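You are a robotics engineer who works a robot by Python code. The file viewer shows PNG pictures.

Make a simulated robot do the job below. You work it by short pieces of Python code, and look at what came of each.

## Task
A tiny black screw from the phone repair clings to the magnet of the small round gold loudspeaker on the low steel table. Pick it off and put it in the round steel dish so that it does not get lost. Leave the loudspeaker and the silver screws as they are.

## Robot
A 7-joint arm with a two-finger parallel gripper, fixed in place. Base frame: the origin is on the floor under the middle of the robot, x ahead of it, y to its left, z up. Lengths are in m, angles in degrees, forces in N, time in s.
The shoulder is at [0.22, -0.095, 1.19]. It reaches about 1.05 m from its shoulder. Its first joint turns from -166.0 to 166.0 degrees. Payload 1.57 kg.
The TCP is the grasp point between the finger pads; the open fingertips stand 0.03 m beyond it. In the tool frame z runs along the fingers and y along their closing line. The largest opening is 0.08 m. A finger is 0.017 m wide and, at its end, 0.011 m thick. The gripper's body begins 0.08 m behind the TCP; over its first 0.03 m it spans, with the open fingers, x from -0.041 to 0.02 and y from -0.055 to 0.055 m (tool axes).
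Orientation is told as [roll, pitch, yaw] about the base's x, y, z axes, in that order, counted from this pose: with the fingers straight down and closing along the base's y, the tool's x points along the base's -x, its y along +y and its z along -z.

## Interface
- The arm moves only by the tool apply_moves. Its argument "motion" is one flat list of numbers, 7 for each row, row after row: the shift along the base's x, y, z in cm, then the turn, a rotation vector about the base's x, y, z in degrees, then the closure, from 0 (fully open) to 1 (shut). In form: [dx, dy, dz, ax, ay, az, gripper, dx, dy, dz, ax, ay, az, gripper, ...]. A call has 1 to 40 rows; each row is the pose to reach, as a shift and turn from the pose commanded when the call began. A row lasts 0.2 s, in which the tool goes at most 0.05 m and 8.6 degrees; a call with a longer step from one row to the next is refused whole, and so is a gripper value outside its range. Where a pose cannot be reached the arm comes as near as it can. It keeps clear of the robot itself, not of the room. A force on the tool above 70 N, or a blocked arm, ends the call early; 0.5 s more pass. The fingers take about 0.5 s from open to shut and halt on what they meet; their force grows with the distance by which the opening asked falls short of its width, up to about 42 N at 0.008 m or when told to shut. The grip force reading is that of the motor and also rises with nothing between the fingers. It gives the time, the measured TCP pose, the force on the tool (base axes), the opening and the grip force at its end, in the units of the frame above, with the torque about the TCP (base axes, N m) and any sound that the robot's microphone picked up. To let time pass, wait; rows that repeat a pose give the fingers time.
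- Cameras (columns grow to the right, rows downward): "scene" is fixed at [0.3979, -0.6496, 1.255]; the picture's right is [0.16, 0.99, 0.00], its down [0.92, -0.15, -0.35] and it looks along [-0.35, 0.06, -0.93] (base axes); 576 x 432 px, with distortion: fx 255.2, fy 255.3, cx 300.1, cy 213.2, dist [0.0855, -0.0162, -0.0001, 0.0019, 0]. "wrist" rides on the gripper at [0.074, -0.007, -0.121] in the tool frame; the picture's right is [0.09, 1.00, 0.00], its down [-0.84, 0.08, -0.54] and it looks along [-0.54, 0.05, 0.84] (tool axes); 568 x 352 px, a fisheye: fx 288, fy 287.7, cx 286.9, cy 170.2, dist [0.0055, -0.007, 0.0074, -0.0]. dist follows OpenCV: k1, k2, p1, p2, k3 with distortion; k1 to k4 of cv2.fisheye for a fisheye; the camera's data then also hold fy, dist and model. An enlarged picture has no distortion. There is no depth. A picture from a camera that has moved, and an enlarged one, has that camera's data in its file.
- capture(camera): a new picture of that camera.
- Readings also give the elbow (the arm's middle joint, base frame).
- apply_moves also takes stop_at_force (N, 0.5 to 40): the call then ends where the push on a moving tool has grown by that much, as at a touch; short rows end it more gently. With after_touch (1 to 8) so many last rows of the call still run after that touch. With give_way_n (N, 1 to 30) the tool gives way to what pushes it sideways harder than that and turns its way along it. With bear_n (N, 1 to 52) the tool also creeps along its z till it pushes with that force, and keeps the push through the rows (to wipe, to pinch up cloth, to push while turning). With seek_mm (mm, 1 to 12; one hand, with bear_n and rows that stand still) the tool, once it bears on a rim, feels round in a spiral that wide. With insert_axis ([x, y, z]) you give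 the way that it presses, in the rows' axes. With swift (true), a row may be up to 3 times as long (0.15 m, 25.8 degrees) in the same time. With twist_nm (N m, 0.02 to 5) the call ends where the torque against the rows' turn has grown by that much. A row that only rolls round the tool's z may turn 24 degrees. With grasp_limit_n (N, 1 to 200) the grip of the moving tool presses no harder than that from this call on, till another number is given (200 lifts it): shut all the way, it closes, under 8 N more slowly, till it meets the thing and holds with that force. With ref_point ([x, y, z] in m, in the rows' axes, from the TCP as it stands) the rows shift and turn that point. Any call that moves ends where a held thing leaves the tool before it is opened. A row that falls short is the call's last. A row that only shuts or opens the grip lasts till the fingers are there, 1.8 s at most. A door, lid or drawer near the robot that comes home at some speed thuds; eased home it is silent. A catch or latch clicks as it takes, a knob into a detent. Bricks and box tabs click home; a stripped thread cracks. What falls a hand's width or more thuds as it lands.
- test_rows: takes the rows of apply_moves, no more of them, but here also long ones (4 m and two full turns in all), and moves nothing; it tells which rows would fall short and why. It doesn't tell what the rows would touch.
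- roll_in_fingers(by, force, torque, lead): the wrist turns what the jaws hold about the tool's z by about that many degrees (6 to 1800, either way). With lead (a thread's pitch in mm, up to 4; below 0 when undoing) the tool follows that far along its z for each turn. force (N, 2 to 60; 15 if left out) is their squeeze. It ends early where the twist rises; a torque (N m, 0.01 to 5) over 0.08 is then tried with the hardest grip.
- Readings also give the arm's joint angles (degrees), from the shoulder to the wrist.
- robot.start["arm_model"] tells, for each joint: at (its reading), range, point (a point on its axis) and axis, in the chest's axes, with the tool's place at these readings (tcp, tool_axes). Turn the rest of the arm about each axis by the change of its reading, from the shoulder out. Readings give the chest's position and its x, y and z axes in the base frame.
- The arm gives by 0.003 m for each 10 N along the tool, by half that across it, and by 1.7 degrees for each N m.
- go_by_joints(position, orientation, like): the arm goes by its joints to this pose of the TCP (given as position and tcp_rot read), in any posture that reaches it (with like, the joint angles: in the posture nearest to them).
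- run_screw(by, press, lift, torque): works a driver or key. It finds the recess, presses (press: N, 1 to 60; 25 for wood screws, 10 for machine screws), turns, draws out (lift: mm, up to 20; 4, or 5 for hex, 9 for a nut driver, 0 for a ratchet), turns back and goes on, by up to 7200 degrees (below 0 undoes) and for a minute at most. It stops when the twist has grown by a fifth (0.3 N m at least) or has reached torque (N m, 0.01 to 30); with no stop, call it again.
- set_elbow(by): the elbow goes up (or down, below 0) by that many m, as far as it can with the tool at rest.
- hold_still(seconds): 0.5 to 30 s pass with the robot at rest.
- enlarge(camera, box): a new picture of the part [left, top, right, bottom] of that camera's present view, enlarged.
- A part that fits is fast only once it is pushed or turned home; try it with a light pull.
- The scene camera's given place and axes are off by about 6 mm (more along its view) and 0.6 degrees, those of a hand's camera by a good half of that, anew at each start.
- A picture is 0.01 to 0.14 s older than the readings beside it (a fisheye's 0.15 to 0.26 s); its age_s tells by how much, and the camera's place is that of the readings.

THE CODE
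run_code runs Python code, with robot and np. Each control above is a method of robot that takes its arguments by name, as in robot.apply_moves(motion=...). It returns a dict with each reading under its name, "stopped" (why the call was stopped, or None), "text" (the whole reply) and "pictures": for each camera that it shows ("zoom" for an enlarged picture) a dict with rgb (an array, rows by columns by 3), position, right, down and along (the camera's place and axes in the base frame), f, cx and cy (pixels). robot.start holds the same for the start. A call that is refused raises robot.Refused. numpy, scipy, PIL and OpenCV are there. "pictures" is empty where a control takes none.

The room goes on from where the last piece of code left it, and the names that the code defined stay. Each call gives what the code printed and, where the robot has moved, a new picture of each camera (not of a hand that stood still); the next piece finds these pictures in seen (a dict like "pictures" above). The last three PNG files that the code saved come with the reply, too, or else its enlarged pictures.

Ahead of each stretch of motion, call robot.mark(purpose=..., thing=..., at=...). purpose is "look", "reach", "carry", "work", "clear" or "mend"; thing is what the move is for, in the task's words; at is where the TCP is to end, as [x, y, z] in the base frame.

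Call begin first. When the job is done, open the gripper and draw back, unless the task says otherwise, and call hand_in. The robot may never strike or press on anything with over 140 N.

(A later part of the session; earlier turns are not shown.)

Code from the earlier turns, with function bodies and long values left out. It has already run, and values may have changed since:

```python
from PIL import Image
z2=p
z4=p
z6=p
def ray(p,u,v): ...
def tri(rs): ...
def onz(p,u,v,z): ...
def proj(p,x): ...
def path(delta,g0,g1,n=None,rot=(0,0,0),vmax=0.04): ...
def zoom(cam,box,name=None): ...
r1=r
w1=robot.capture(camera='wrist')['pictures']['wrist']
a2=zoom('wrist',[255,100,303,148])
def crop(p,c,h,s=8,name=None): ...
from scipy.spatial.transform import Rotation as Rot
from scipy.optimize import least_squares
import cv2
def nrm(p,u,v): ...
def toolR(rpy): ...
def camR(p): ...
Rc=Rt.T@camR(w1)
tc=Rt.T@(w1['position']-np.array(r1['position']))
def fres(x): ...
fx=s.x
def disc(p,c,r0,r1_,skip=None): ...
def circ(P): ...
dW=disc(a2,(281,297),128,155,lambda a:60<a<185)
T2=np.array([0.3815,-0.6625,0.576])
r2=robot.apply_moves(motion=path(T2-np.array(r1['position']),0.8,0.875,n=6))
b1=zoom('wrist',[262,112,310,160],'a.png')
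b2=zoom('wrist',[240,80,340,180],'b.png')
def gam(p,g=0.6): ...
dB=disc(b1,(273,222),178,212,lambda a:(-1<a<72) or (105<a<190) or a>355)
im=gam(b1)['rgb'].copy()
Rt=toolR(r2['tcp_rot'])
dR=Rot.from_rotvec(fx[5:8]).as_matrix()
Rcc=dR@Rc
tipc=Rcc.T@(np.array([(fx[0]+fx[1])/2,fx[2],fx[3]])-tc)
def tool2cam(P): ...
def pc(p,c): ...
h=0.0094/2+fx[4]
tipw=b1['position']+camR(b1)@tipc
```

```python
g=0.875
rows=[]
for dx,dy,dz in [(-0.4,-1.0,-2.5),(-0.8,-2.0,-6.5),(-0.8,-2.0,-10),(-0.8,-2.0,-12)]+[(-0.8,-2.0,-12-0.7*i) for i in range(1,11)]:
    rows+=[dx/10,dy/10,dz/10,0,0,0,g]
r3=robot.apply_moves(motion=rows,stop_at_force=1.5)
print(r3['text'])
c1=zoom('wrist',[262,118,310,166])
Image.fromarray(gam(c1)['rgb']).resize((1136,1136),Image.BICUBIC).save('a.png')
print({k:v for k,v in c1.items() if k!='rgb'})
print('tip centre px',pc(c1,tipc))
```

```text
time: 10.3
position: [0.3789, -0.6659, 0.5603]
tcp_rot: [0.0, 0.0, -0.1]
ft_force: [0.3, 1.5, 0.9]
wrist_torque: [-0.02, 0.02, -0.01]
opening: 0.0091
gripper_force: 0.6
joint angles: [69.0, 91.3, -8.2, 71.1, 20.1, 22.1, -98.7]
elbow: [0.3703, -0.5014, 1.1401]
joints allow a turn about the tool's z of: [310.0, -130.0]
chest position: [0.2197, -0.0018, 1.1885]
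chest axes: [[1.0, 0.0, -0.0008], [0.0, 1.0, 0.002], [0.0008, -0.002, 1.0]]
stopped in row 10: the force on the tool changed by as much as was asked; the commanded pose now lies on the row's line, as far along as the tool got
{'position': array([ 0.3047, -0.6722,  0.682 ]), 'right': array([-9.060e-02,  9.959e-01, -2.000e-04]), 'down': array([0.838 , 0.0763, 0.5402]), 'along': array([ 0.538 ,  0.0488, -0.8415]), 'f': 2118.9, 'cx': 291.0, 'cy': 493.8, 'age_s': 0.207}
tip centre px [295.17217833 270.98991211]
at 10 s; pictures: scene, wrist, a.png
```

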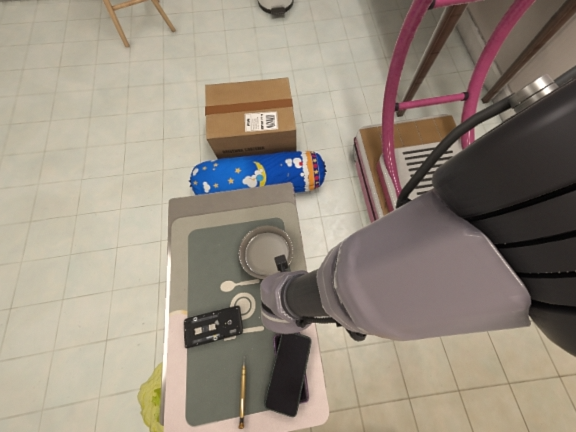

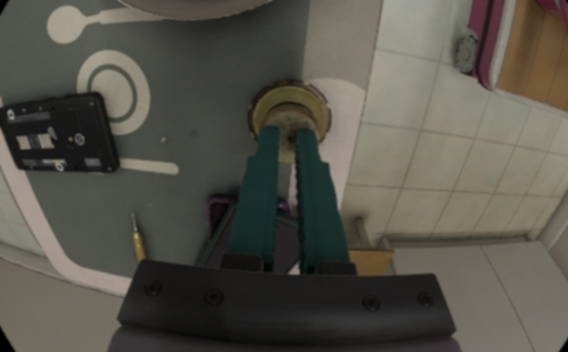

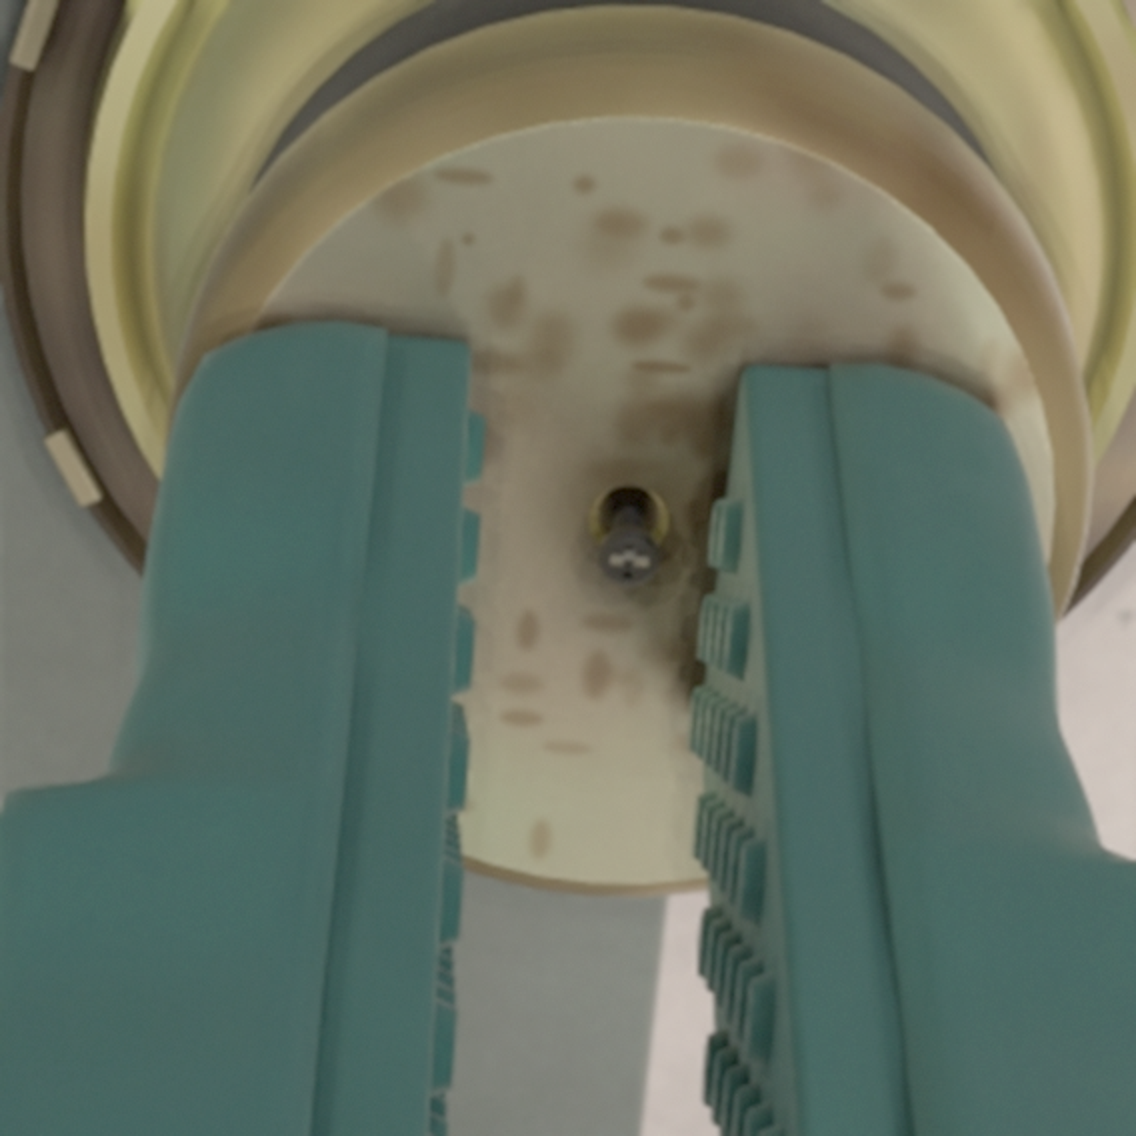

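```python
dC=disc(c1,(314,255),185,218,lambda a:not(82<a<108 or 212<a<335))
tipw=c1['position']+camR(c1)@tipc;print('tip',tipw)
for dz in (-0.002,-0.001,0,0.001):
    z=tipw[2]+dz
    c,e=circ(np.array([onz(c1,*q,z) for q in dC]))
    base=np.array([c[0],c[1],z]);print(dz,c,e,proj(c1,base),'offset',base-tipw, onz(c1,314.5,260,z)-tipw)
print(robot.hold_still(seconds=0.5)['text']) if False else None
```

```text
tip [ 0.38231004 -0.66482429  0.52696998]
-0.002 [ 0.38214563 -0.66331143  0.01749296] 2.0729806279913207e-05 [313.70373335 259.70497809] offset [-0.00016441  0.00151286 -0.002     ] [-0.00014479  0.00158599 -0.002     ]
-0.001 [ 0.38165244 -0.66336805  0.01738156] 2.0585588847278277e-05 [313.70352018 259.70492317] offset [-0.0006576   0.00145624 -0.001     ] [-0.0006381   0.00152892 -0.001     ]
0 [ 0.38115925 -0.66342467  0.01727017] 2.044145036600789e-05 [313.70330559 259.70486809] offset [-0.00115079  0.00139962  0.        ] [-0.00113142  0.00147185  0.        ]
0.001 [ 0.38066605 -0.66348129  0.01715878] 2.0297413827726277e-05 [313.70308999 259.70481287] offset [-0.00164399  0.001343    0.001     ] [-0.00162473  0.00141478  0.001     ]
at 10 s; pictures: none, as the robot has not moved
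```

```python
rh=robot.hold_still(seconds=1.0);print(rh['text'])
```

```text
time: 11.3
position: [0.3788, -0.666, 0.5603]
tcp_rot: [0.0, 0.0, -0.1]
ft_force: [1.4, 0.9, 1.0]
mean force: [0.96, 0.55, 1.19]
wrist_torque: [0.02, -0.01, 0.0]
opening: 0.0091
gripper_force: 0.1
joint angles: [69.0, 91.3, -8.2, 71.1, 20.1, 22.1, -98.7]
elbow: [0.3703, -0.5014, 1.1401]
chest position: [0.2197, -0.0018, 1.1885]
chest axes: [[1.0, 0.0, -0.0008], [0.0, 1.0, 0.002], [0.0008, -0.002, 1.0]]
at 11 s; pictures: scene, wrist
```

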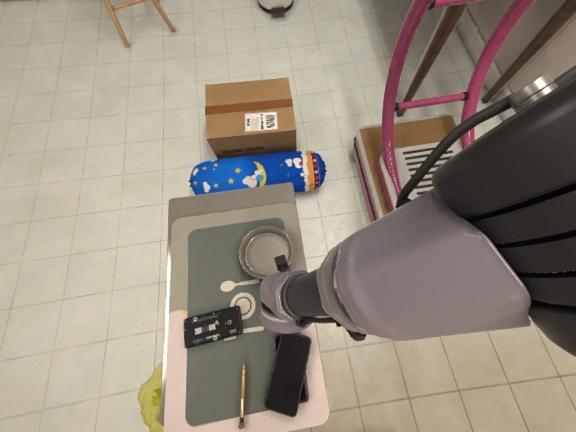

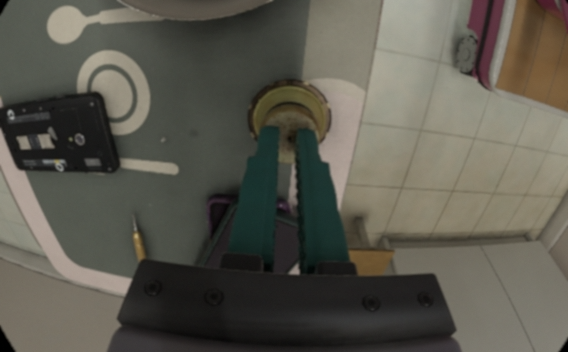

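```python
r4=robot.apply_moves(motion=[0,0.05,0.08,0,0,0,g, 0,0.14,0.09,0,0,0,g])
print(r4['text'])
c2=zoom('wrist',[262,118,310,166])
Image.fromarray(gam(c2)['rgb']).resize((1136,1136),Image.BICUBIC).save('a.png')
def chk(p,c0):
    d=disc(p,c0,185,218,lambda a:not(82<a<104 or 212<a<335))
    tipw=p['position']+camR(p)@tipc
    c,e=circ(np.array([onz(p,*q,tipw[2]) for q in d]))
    H=p['position'][2]-tipw[2];z=p['position'][2]-H*0.01727/c[2]
    c,e=circ(np.array([onz(p,*q,z) for q in d]))
    print('offset of screw base from tip middle, mm',(np.array([c[0],c[1],z])-tipw)*1000,e)
chk(c2,(300,250))
```

```text
time: 12.2
position: [0.3794, -0.6653, 0.5624]
tcp_rot: [-0.1, 0.0, -0.1]
ft_force: [0.6, -0.1, 0.6]
wrist_torque: [0.0, -0.01, 0.0]
opening: 0.0091
gripper_force: 0.1
joint angles: [68.9, 91.1, -8.1, 71.6, 20.2, 21.8, -98.7]
elbow: [0.3687, -0.5047, 1.1409]
joints allow a turn about the tool's z of: [310.0, -130.0]
chest position: [0.2197, -0.0019, 1.1885]
chest axes: [[1.0, 0.0, -0.0008], [0.0, 1.0, 0.002], [0.0008, -0.002, 1.0]]
offset of screw base from tip middle, mm [-1.02556398  0.69476834 -1.04754357] 1.5908864104244996e-05
at 12 s; pictures: scene, wrist, a.png
```

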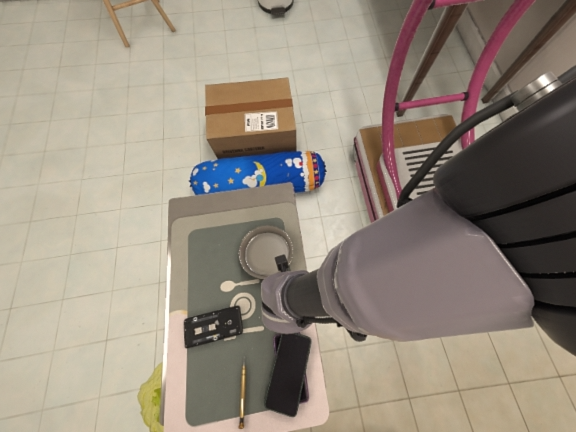

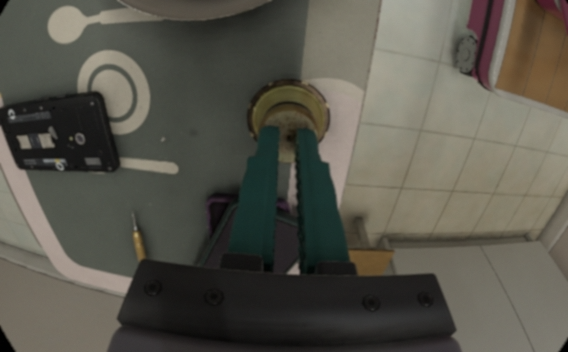

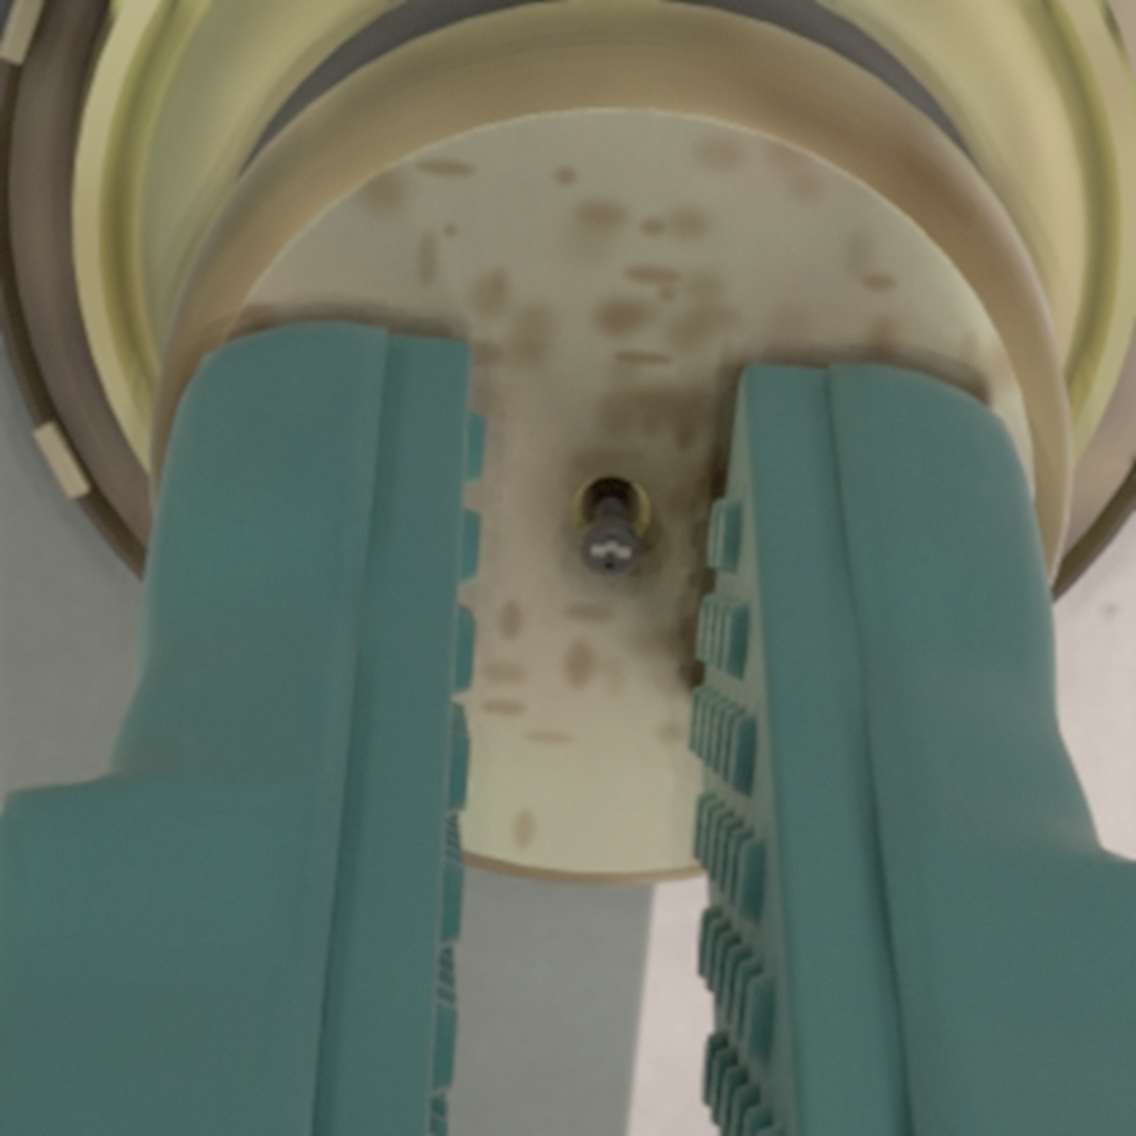

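```python
r5=robot.apply_moves(motion=[0,0.06,-0.02,0,0,0,g, 0,0.06,-0.02,0,0,0,1.0],grasp_limit_n=7)
print(r5['text'])
c3=zoom('wrist',[262,118,310,166])
Image.fromarray(gam(c3)['rgb']).resize((1136,1136),Image.BICUBIC).save('a.png')
```

```text
time: 14.6
position: [0.3811, -0.6638, 0.5612]
tcp_rot: [0.2, 0.3, -0.1]
ft_force: [0.2, -0.1, -0.5]
wrist_torque: [-0.01, -0.03, -0.02]
opening: 0.0028
gripper_force: 34.9
joint angles: [68.6, 91.4, -8.5, 71.1, 20.0, 22.6, -98.4]
elbow: [0.3733, -0.502, 1.1398]
joints allow a turn about the tool's z of: [310.0, -130.0]
chest position: [0.2197, -0.0019, 1.1885]
chest axes: [[1.0, 0.0, -0.0008], [0.0, 1.0, 0.002], [0.0008, -0.002, 1.0]]
stopped in row 2: the held thing left the tool; the commanded pose is now the measured one
at 15 s; pictures: scene, wrist, a.png
```

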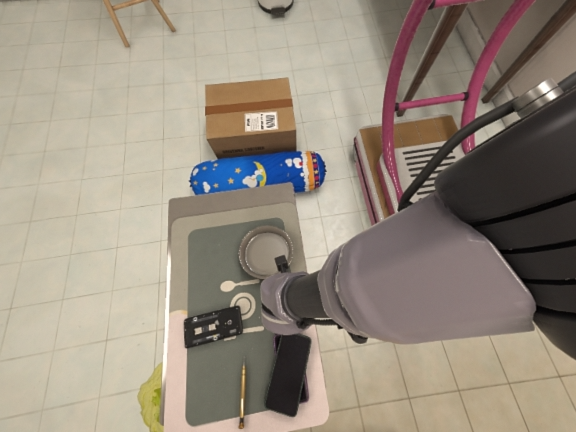

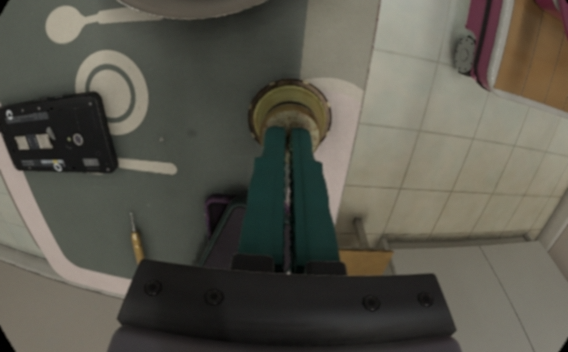

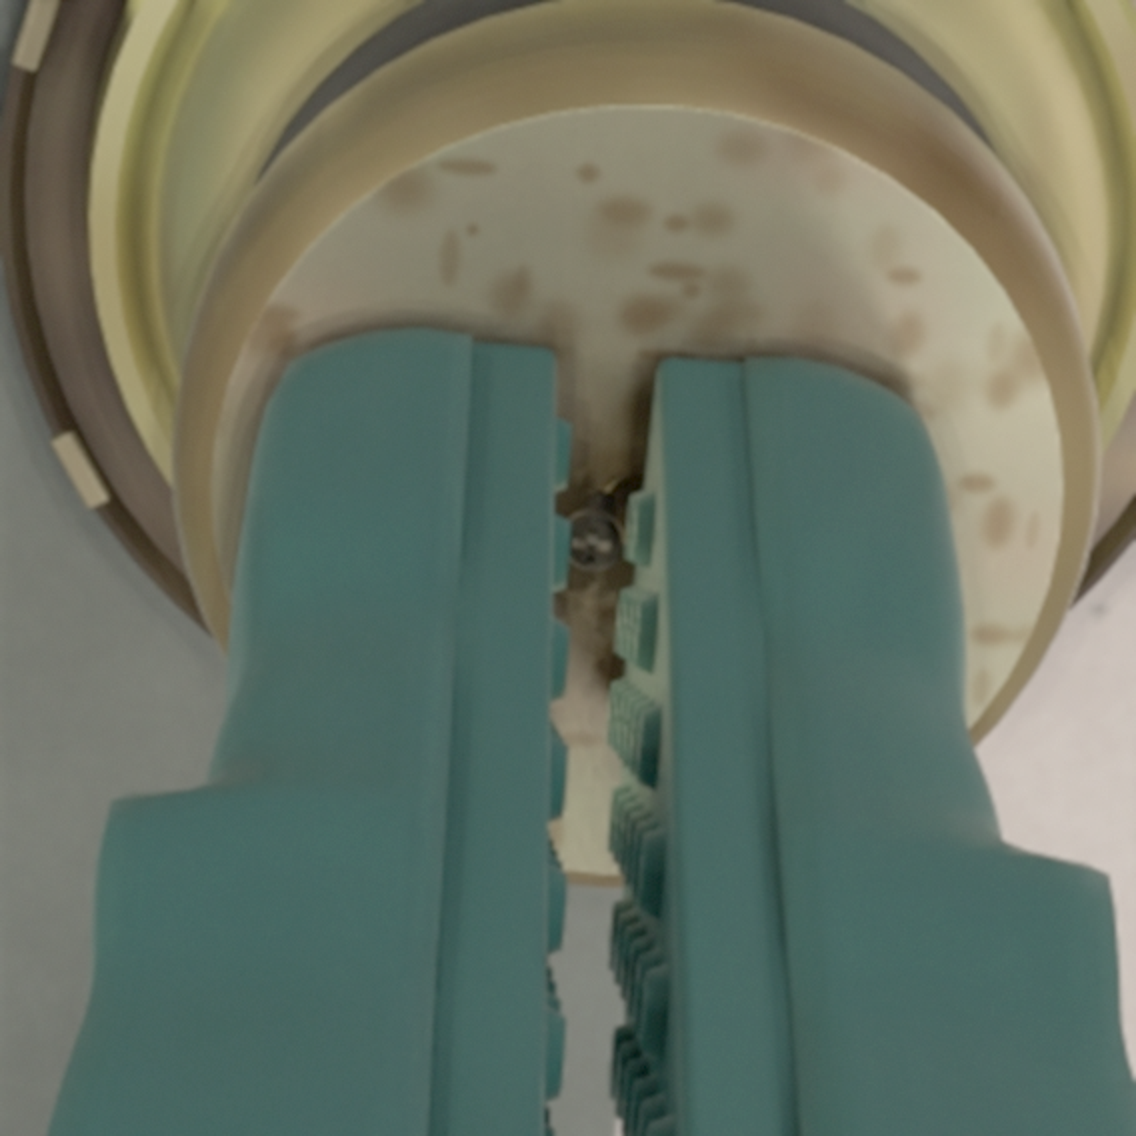

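```python
rh=robot.hold_still(seconds=0.5);print(rh['text'])
c4=zoom('wrist',[262,118,310,166])
crop(gam(c4),(298,268),60,8,'a.png')
crop(gam(c3),(298,268),60,8,'b.png')
chk(c4,(318,250))
```

```text
time: 15.1
position: [0.3809, -0.6635, 0.5612]
tcp_rot: [0.2, 0.3, -0.1]
ft_force: [0.3, -1.0, 1.1]
mean force: [0.35, -0.37, 0.83]
wrist_torque: [-0.01, -0.03, 0.03]
opening: 0.0028
gripper_force: 8.7
joint angles: [68.6, 91.4, -8.5, 71.2, 20.0, 22.5, -98.5]
elbow: [0.3737, -0.5031, 1.1378]
chest position: [0.2197, -0.0019, 1.1885]
chest axes: [[1.0, 0.0, -0.0008], [0.0, 1.0, 0.002], [0.0008, -0.002, 1.0]]
offset of screw base from tip middle, mm [-1.73821394  1.67904567  0.33144942] 2.2846997096599708e-05
at 15 s; pictures: scene, wrist, a.png, b.png
```

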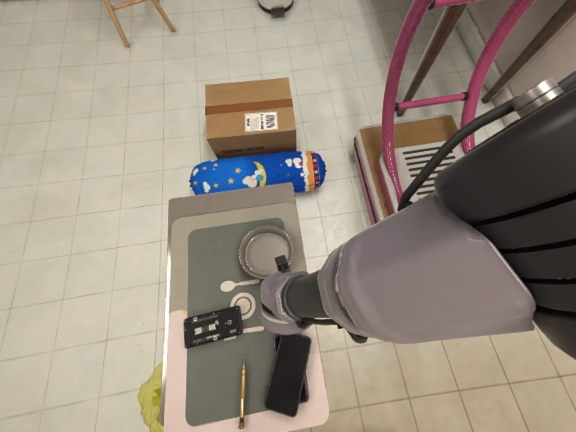

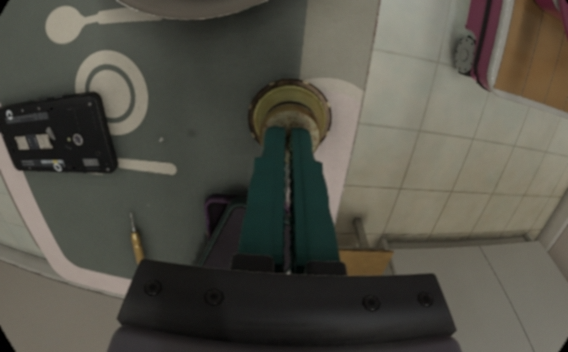

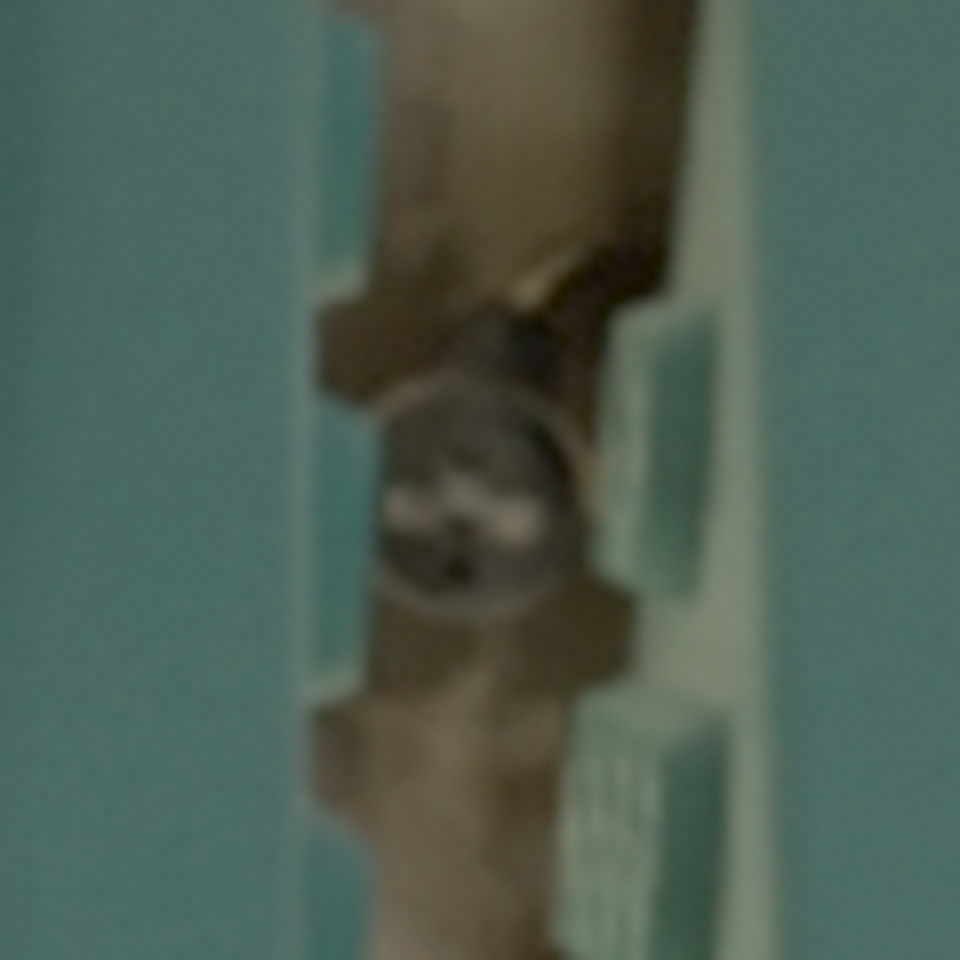

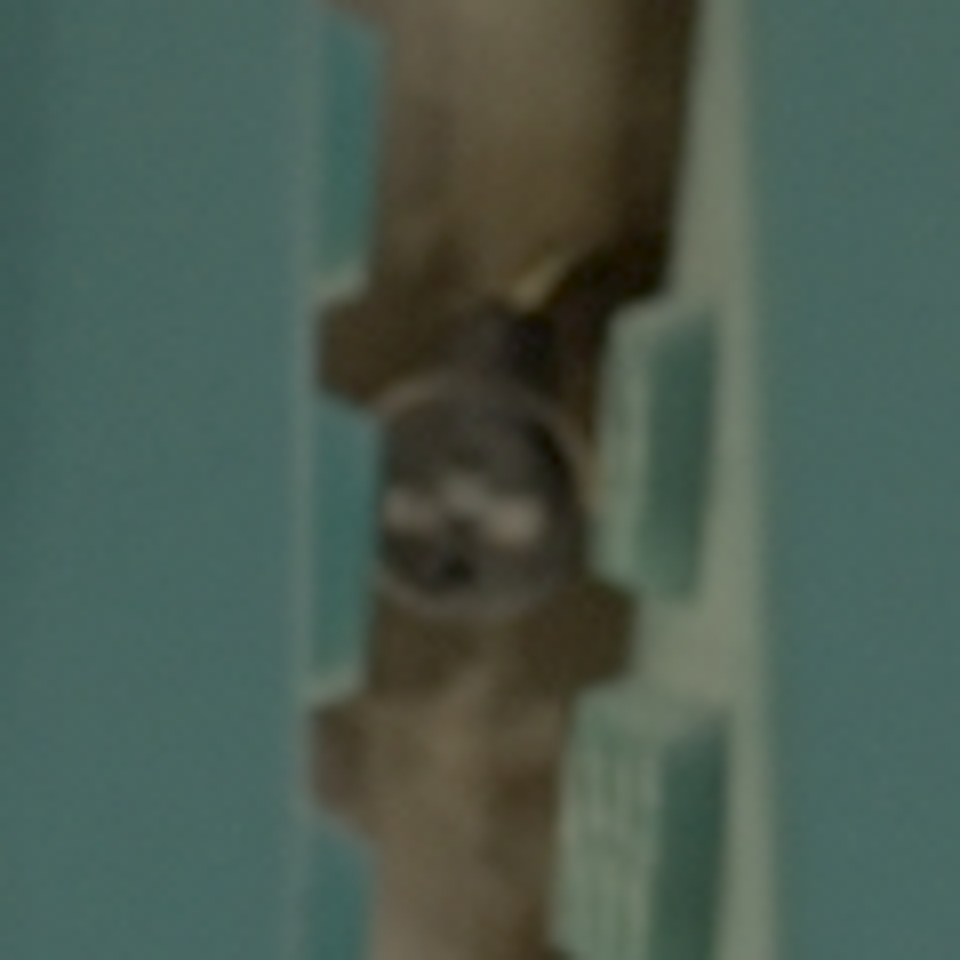

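```python
robot.mark(purpose='carry',thing='tiny black screw',at=[0.235,-0.718,0.54])
rows=[]
for dz in (0.15,0.5,1.2,2.2,3.3,4.2,4.6): rows+=[0,0,dz,0,0,0,1.0]
r6=robot.apply_moves(motion=rows);print(r6['text'])
d1=zoom('wrist',[262,118,310,166])
Image.fromarray(gam(d1)['rgb']).resize((1136,1136),Image.BICUBIC).save('a.png')
d2=zoom('wrist',[235,60,335,160],'b.png')
```

```text
time: 16.9
position: [0.3808, -0.6648, 0.6061]
tcp_rot: [0.3, 0.3, -0.1]
ft_force: [0.3, 0.1, 0.5]
wrist_torque: [-0.01, 0.0, 0.0]
opening: 0.0028
gripper_force: 8.5
joint angles: [68.6, 85.1, -8.1, 77.9, 19.3, 21.9, -98.5]
elbow: [0.3735, -0.5014, 1.185]
joints allow a turn about the tool's z of: [310.0, -130.0]
chest position: [0.2197, -0.0019, 1.1885]
chest axes: [[1.0, 0.0, -0.0008], [0.0, 1.0, 0.002], [0.0008, -0.002, 1.0]]
at 17 s; pictures: scene, wrist, a.png, b.png
```

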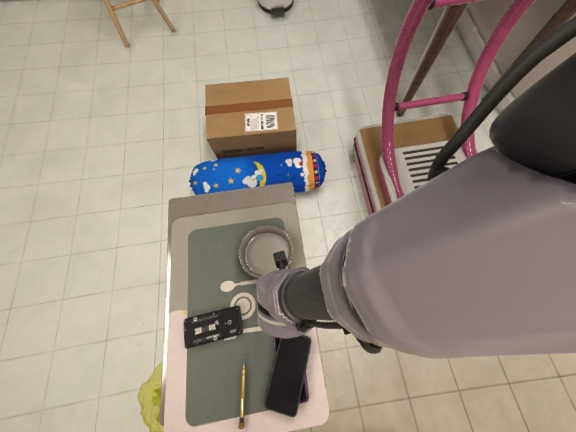

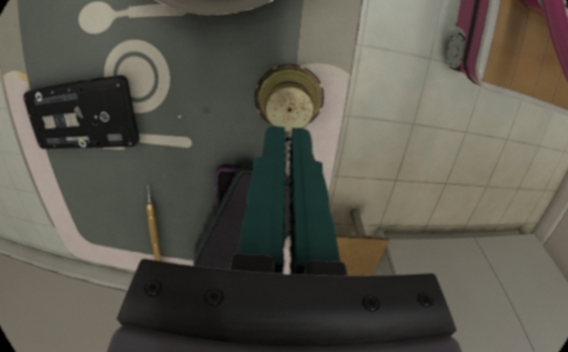

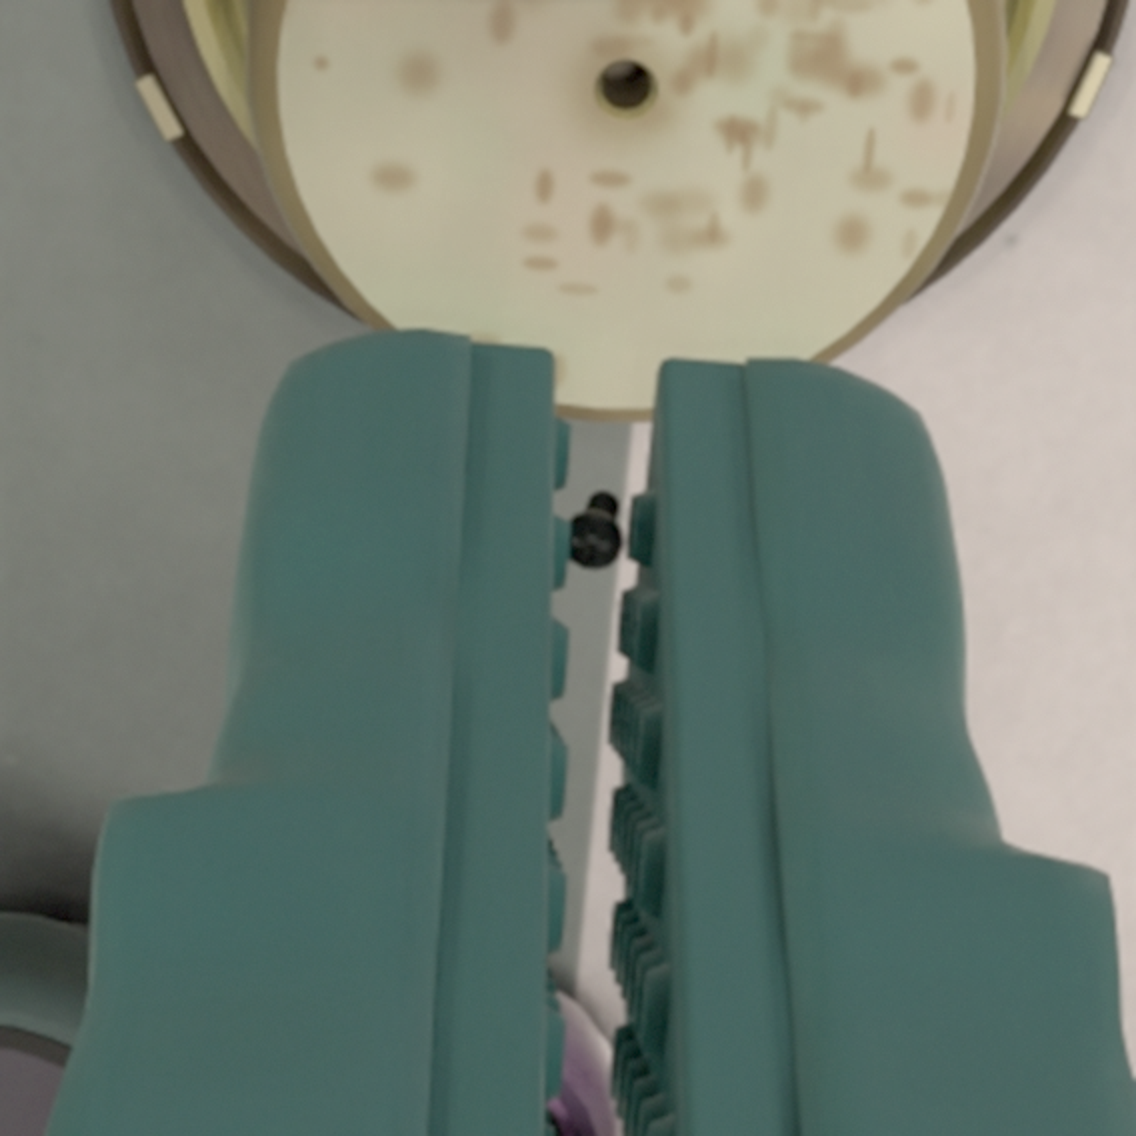

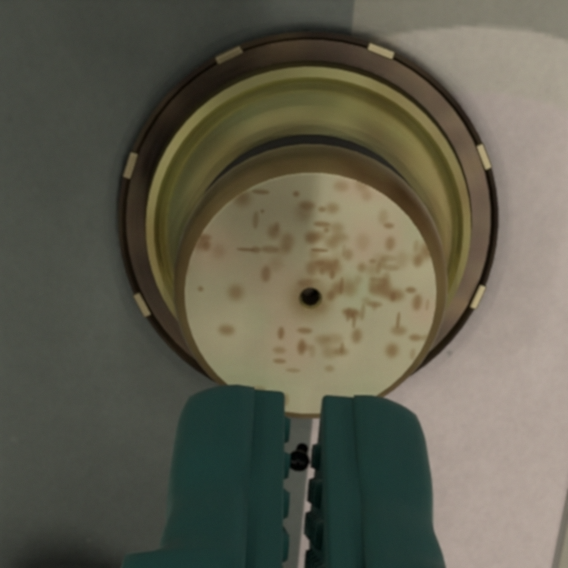

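```python
d3=zoom('wrist',[266,86,314,134])
c=proj(d3,onz(d2,310,297,0.527));crop(gam(d3),c,40,8,'a.png')
# dish rim: scene circle vs. wrist rays
rimS=[(137,140),(335,134),(236,39),(236,235)]
def fish(p,u,v):
    K=np.array([[p['f'],0,p['cx']],[0,p['fy'],p['cy']],[0,0,1]])
    n=cv2.fisheye.undistortPoints(np.array([[[u,v]]],float),K,np.array(p['dist'],float))[0,0]
    d=camR(p)@np.array([n[0],n[1],1]);return np.array(p['position']),d/np.linalg.norm(d)
def fz(p,u,v,z):
    o,d=fish(p,u,v);return o+d*(z-o[2])/d[2]
rim6=[(228,88),(290,140),(325,190),(339,250),(325,305),(270,356),(200,378),(130,383)]
for z in (0.52,0.53,0.54,0.55,0.56):
    cs=circ(np.array([onz(z2,*q,z) for q in rimS]))[0]
    P=np.array([onz(z6,*q,z) for q in rim6]);cw=least_squares(lambda x:np.hypot(P[:,0]-x[0],P[:,1]-x[1])-x[2],[0.23,-0.72,0.07]).x
    print(z,cs.round(4),cw.round(4),fz(w1,215,47,z).round(4))
# table height from the silver screw and the speaker tabs
print(tri([fish(w1,185.5,128.5),fish(r3['pictures']['wrist'],163,140)]))
for z in (0.495,0.5,0.505,0.51):
    print(z,np.linalg.norm(onz(d2,131,165,z)-onz(d2,483,157,z)),np.linalg.norm(onz(a2,74,131,z)-onz(a2,493,127,z)),np.linalg.norm(onz(b2,48,115,z)-onz(b2,460,111,z)),np.linalg.norm(onz(z4,422,112,z)-onz(z4,121,194,z)))
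Image.fromarray(w1['rgb']).resize((1136,704),Image.BICUBIC).save('b.png')
```

```text
0.52 [ 0.2234 -0.7216  0.0782] [ 0.2587 -0.7226  0.0783] [ 0.3177 -0.72    0.52  ]
0.53 [ 0.2258 -0.7206  0.0771] [ 0.2479 -0.7178  0.0762] [ 0.3161 -0.7177  0.53  ]
0.54 [ 0.2282 -0.7196  0.076 ] [ 0.2372 -0.713   0.074 ] [ 0.3146 -0.7153  0.54  ]
0.55 [ 0.2305 -0.7187  0.075 ] [ 0.2264 -0.7083  0.0719] [ 0.313 -0.713  0.55 ]
0.56 [ 0.2329 -0.7177  0.0739] [ 0.2157 -0.7035  0.0697] [ 0.3115 -0.7107  0.56  ]
Traceback (most recent call last):
  File "code19", line 17, in <module>
    print(tri([fish(w1,185.5,128.5),fish(r3['pictures']['wrist'],163,140)]))
                                         ~~~~~~~~~~~~~~^^^^^^^^^
KeyError: 'wrist'
at 17 s; pictures: a.png
```

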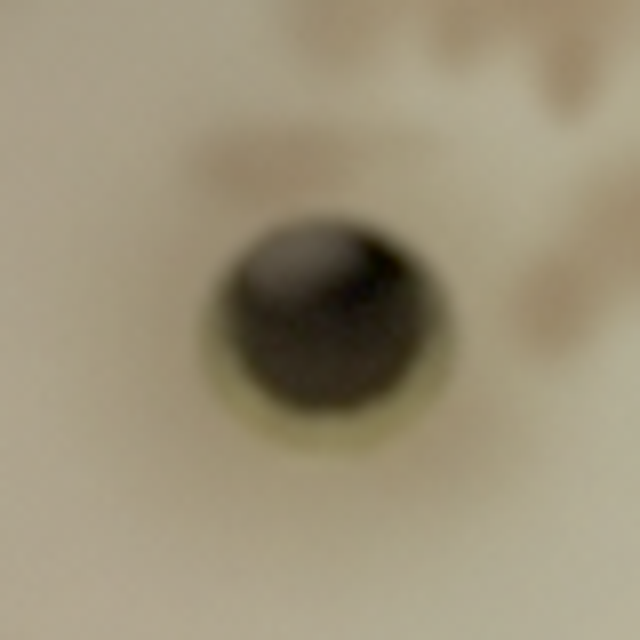

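```python
for z in (0.49,0.495,0.5,0.505,0.51):
    print(z,np.linalg.norm(onz(d2,131,165,z)-onz(d2,483,157,z)),np.linalg.norm(onz(a2,74,131,z)-onz(a2,493,127,z)),np.linalg.norm(onz(b2,48,115,z)-onz(b2,460,111,z)),np.linalg.norm(onz(z4,422,112,z)-onz(z4,121,194,z)))
    print('   ',onz(d2,131,165,z).round(4),onz(a2,74,131,z).round(4),onz(b2,48,115,z).round(4))
    print('   dish floor',circ(np.array([onz(z2,*q,z) for q in [(160,143),(321,143),(240,63),(240,222)]]))[0].round(4))
print(onz(z4,284,216,0.527))
```

```text
0.49 0.054615355058936416 0.054350288238079886 0.05498335841125916 0.05366266943251364
    [ 0.3757 -0.6879  0.49  ] [ 0.3773 -0.6906  0.49  ] [ 0.3755 -0.6918  0.49  ]
   dish floor [ 0.2225 -0.7216  0.0659]
0.495 0.05346989878672717 0.05333058301785314 0.05363967907569556 0.05331193303099388
    [ 0.3742 -0.6875  0.495 ] [ 0.3755 -0.6901  0.495 ] [ 0.3737 -0.6912  0.495 ]
   dish floor [ 0.2236 -0.7211  0.0655]
0.5 0.05232444251451793 0.0523108777976266 0.05229599974013217 0.05296119662947423
    [ 0.3728 -0.6871  0.5   ] [ 0.3737 -0.6896  0.5   ] [ 0.372  -0.6906  0.5   ]
   dish floor [ 0.2248 -0.7206  0.065 ]
0.505 0.05117898624230867 0.051291172577399846 0.05095232040456855 0.052610460227954486
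    [ 0.3713 -0.6867  0.505 ] [ 0.3719 -0.6891  0.505 ] [ 0.3703 -0.69    0.505 ]
   dish floor [ 0.2259 -0.7201  0.0646]
0.51 0.05003352997009943 0.05027146735717332 0.04960864106900505 0.05225972382643484
    [ 0.3699 -0.6863  0.51  ] [ 0.3701 -0.6887  0.51  ] [ 0.3685 -0.6894  0.51  ]
   dish floor [ 0.227  -0.7197  0.0642]
[ 0.37336359 -0.66559707  0.527     ]
at 17 s; pictures: none, as the robot has not moved
```

```python
P0=np.array(r6['position']);P3=np.array([0.233,-0.719,0.546])
P1=P0+np.array([-0.07,-0.026,0.008]);P2=np.array([0.233,-0.719,0.615])
n=12;rows=[]
for i in range(1,n+1):
    t=i/n;s=t*t*(3-2*t)
    q=(1-s)**3*P0+3*(1-s)**2*s*P1+3*(1-s)*s*s*P2+s**3*P3
    print(q.round(3),end=' ')
    rows+=[float(x) for x in (q-P0)*100]+[0,0,0,1.0]
robot.mark(purpose='carry',thing='tiny black screw to the round steel dish',at=[0.233,-0.719,0.534])
r7=robot.apply_moves(motion=rows);print(r7['text'])
e1=zoom('wrist',[262,118,310,166])
Image.fromarray(gam(e1)['rgb']).save('a.png')
e2=zoom('wrist',[150,10,430,290],'b.png')
```

```text
[ 0.377 -0.666  0.607] [ 0.365 -0.671  0.608] [ 0.348 -0.677  0.609] [ 0.326 -0.685  0.61 ] [ 0.303 -0.693  0.609] [ 0.281 -0.702  0.605] [ 0.261 -0.709  0.598] [ 0.247 -0.714  0.587] [ 0.238 -0.717  0.573] [ 0.234 -0.719  0.56 ] [ 0.233 -0.719  0.55 ] [ 0.233 -0.719  0.546] time: 19.9
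position: [0.2316, -0.7205, 0.5476]
tcp_rot: [0.3, 0.3, -0.1]
ft_force: [0.1, -0.8, -1.0]
wrist_torque: [0.02, 0.0, -0.01]
opening: 0.0028
gripper_force: 9.2
joint angles: [83.7, 95.7, -9.0, 60.6, 13.3, 29.3, -109.0]
elbow: [0.2594, -0.522, 1.1092]
joints allow a turn about the tool's z of: [310.0, -100.0]
chest position: [0.2196, -0.002, 1.1885]
chest axes: [[1.0, 0.0, -0.0006], [0.0, 1.0, 0.0021], [0.0006, -0.0021, 1.0]]
at 20 s; pictures: scene, wrist, a.png, b.png
```

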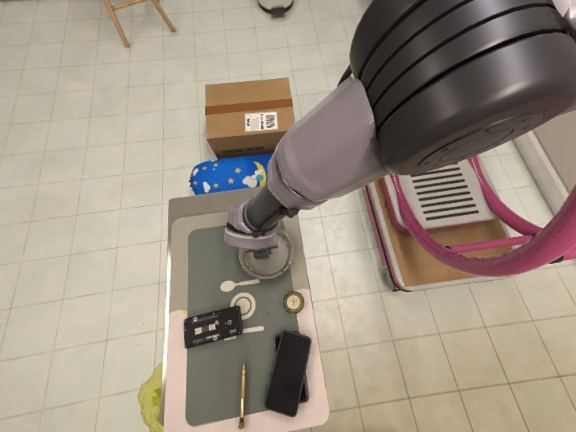

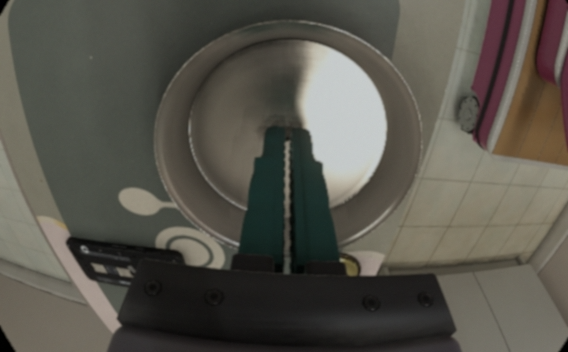

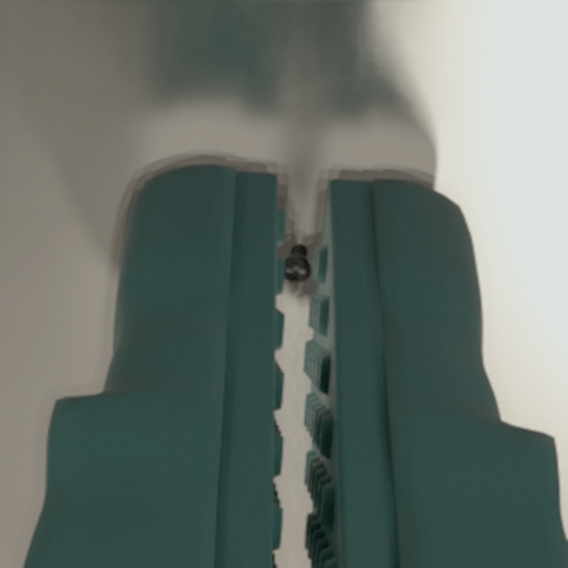

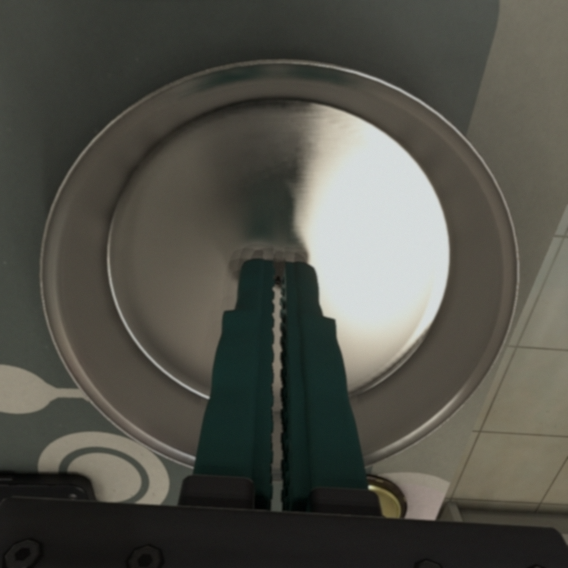

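```python
rows=[]
for dz in [3,6,8]+[8+0.9*i for i in range(1,15)]: rows+=[0,0,-dz/10,0,0,0,1.0]
r8=robot.apply_moves(motion=rows,stop_at_force=2.0);print(r8['text'])
f1=zoom('wrist',[262,118,310,166])
Image.fromarray(gam(f1)['rgb']).save('a.png')
```

```text
time: 21.0
position: [0.2321, -0.7189, 0.5435]
tcp_rot: [0.2, 0.3, -0.1]
ft_force: [0.2, -0.6, 0.1]
wrist_torque: [0.0, 0.03, 0.01]
opening: 0.0028
gripper_force: 8.8
joint angles: [83.7, 96.2, -9.0, 59.9, 13.2, 29.4, -108.9]
elbow: [0.2611, -0.5204, 1.1051]
joints allow a turn about the tool's z of: [310.0, -100.0]
chest position: [0.2196, -0.002, 1.1885]
chest axes: [[1.0, 0.0, -0.0006], [0.0, 1.0, 0.0021], [0.0006, -0.0021, 1.0]]
stopped in row 3: the force on the tool changed by as much as was asked; the commanded pose now lies on the row's line, as far along as the tool got
at 21 s; pictures: scene, wrist, a.png
```

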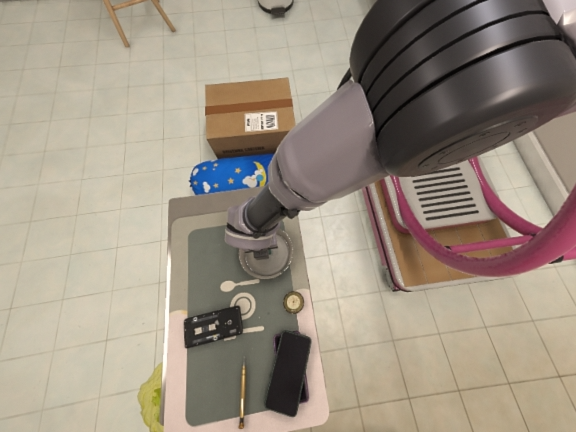

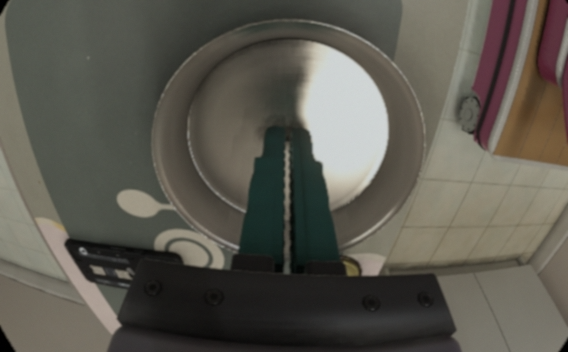

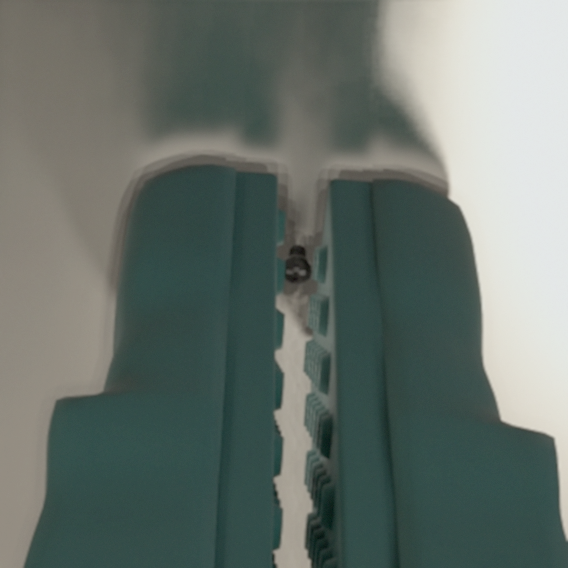

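```python
rows=[]
for dz in [0.8*i for i in range(1,17)]: rows+=[0,0,-dz/10,0,0,0,1.0]
r9=robot.apply_moves(motion=rows,stop_at_force=2.5);print(r9['text'])
f2=zoom('wrist',[262,118,310,166])
Image.fromarray(gam(f2)['rgb']).save('a.png')
```

```text
time: 22.1
position: [0.2317, -0.7185, 0.5435]
tcp_rot: [0.4, 0.3, -0.1]
ft_force: [-0.3, 1.0, 1.8]
wrist_torque: [0.04, 0.01, 0.01]
opening: 0.0028
gripper_force: 8.5
joint angles: [83.7, 96.2, -9.0, 59.9, 13.1, 29.6, -108.9]
elbow: [0.2611, -0.5204, 1.1051]
joints allow a turn about the tool's z of: [310.0, -100.0]
chest position: [0.2195, -0.0019, 1.1885]
chest axes: [[1.0, 0.0, -0.0006], [0.0, 1.0, 0.002], [0.0006, -0.002, 1.0]]
stopped in row 3: the force on the tool changed by as much as was asked; the commanded pose now lies on the row's line, as far along as the tool got
at 22 s; pictures: scene, wrist, a.png
```

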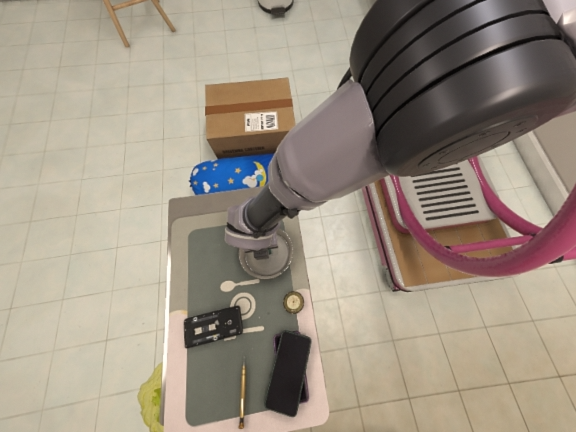

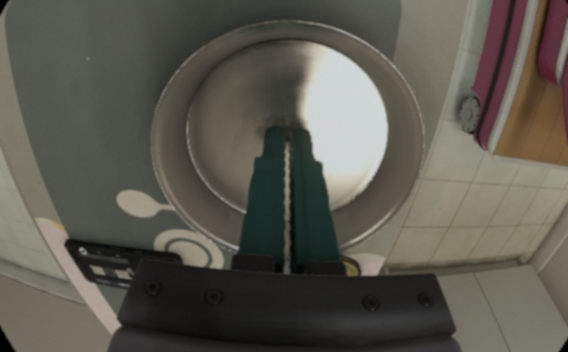

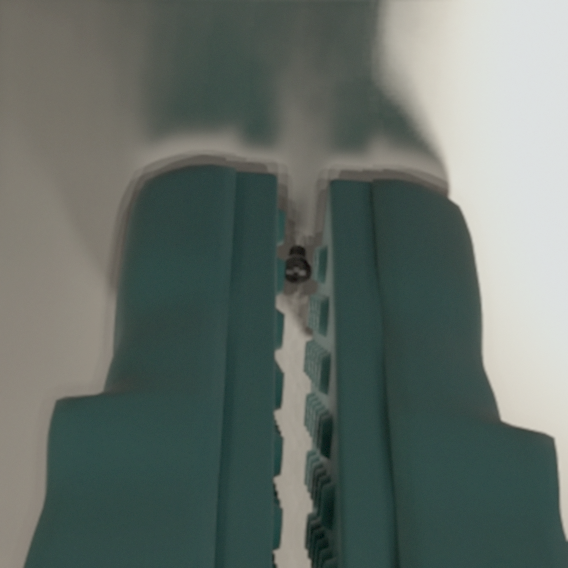

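```python
robot.mark(purpose='clear',thing='tiny black screw in the round steel dish',at=[0.232,-0.7185,0.5445])
r10=robot.apply_moves(motion=[0,0,0.08,0,0,0,1.0, 0,0,0.08,0,0,0,0.8]);print(r10['text'])
g1=zoom('wrist',[262,118,310,166])
Image.fromarray(gam(g1)['rgb']).resize((1136,1136),Image.BICUBIC).save('a.png')
```

```text
time: 22.9
position: [0.2323, -0.7185, 0.5445]
tcp_rot: [0.5, 0.4, -0.1]
ft_force: [-0.1, -0.5, -0.3]
wrist_torque: [0.01, 0.01, -0.01]
opening: 0.0157
gripper_force: 0.1
joint angles: [83.7, 96.0, -9.0, 60.1, 13.0, 29.5, -108.9]
elbow: [0.2626, -0.5192, 1.104]
joints allow a turn about the tool's z of: [310.0, -100.0]
chest position: [0.2196, -0.002, 1.1885]
chest axes: [[1.0, 0.0, -0.0006], [0.0, 1.0, 0.0021], [0.0006, -0.0021, 1.0]]
at 23 s; pictures: scene, wrist, a.png
```

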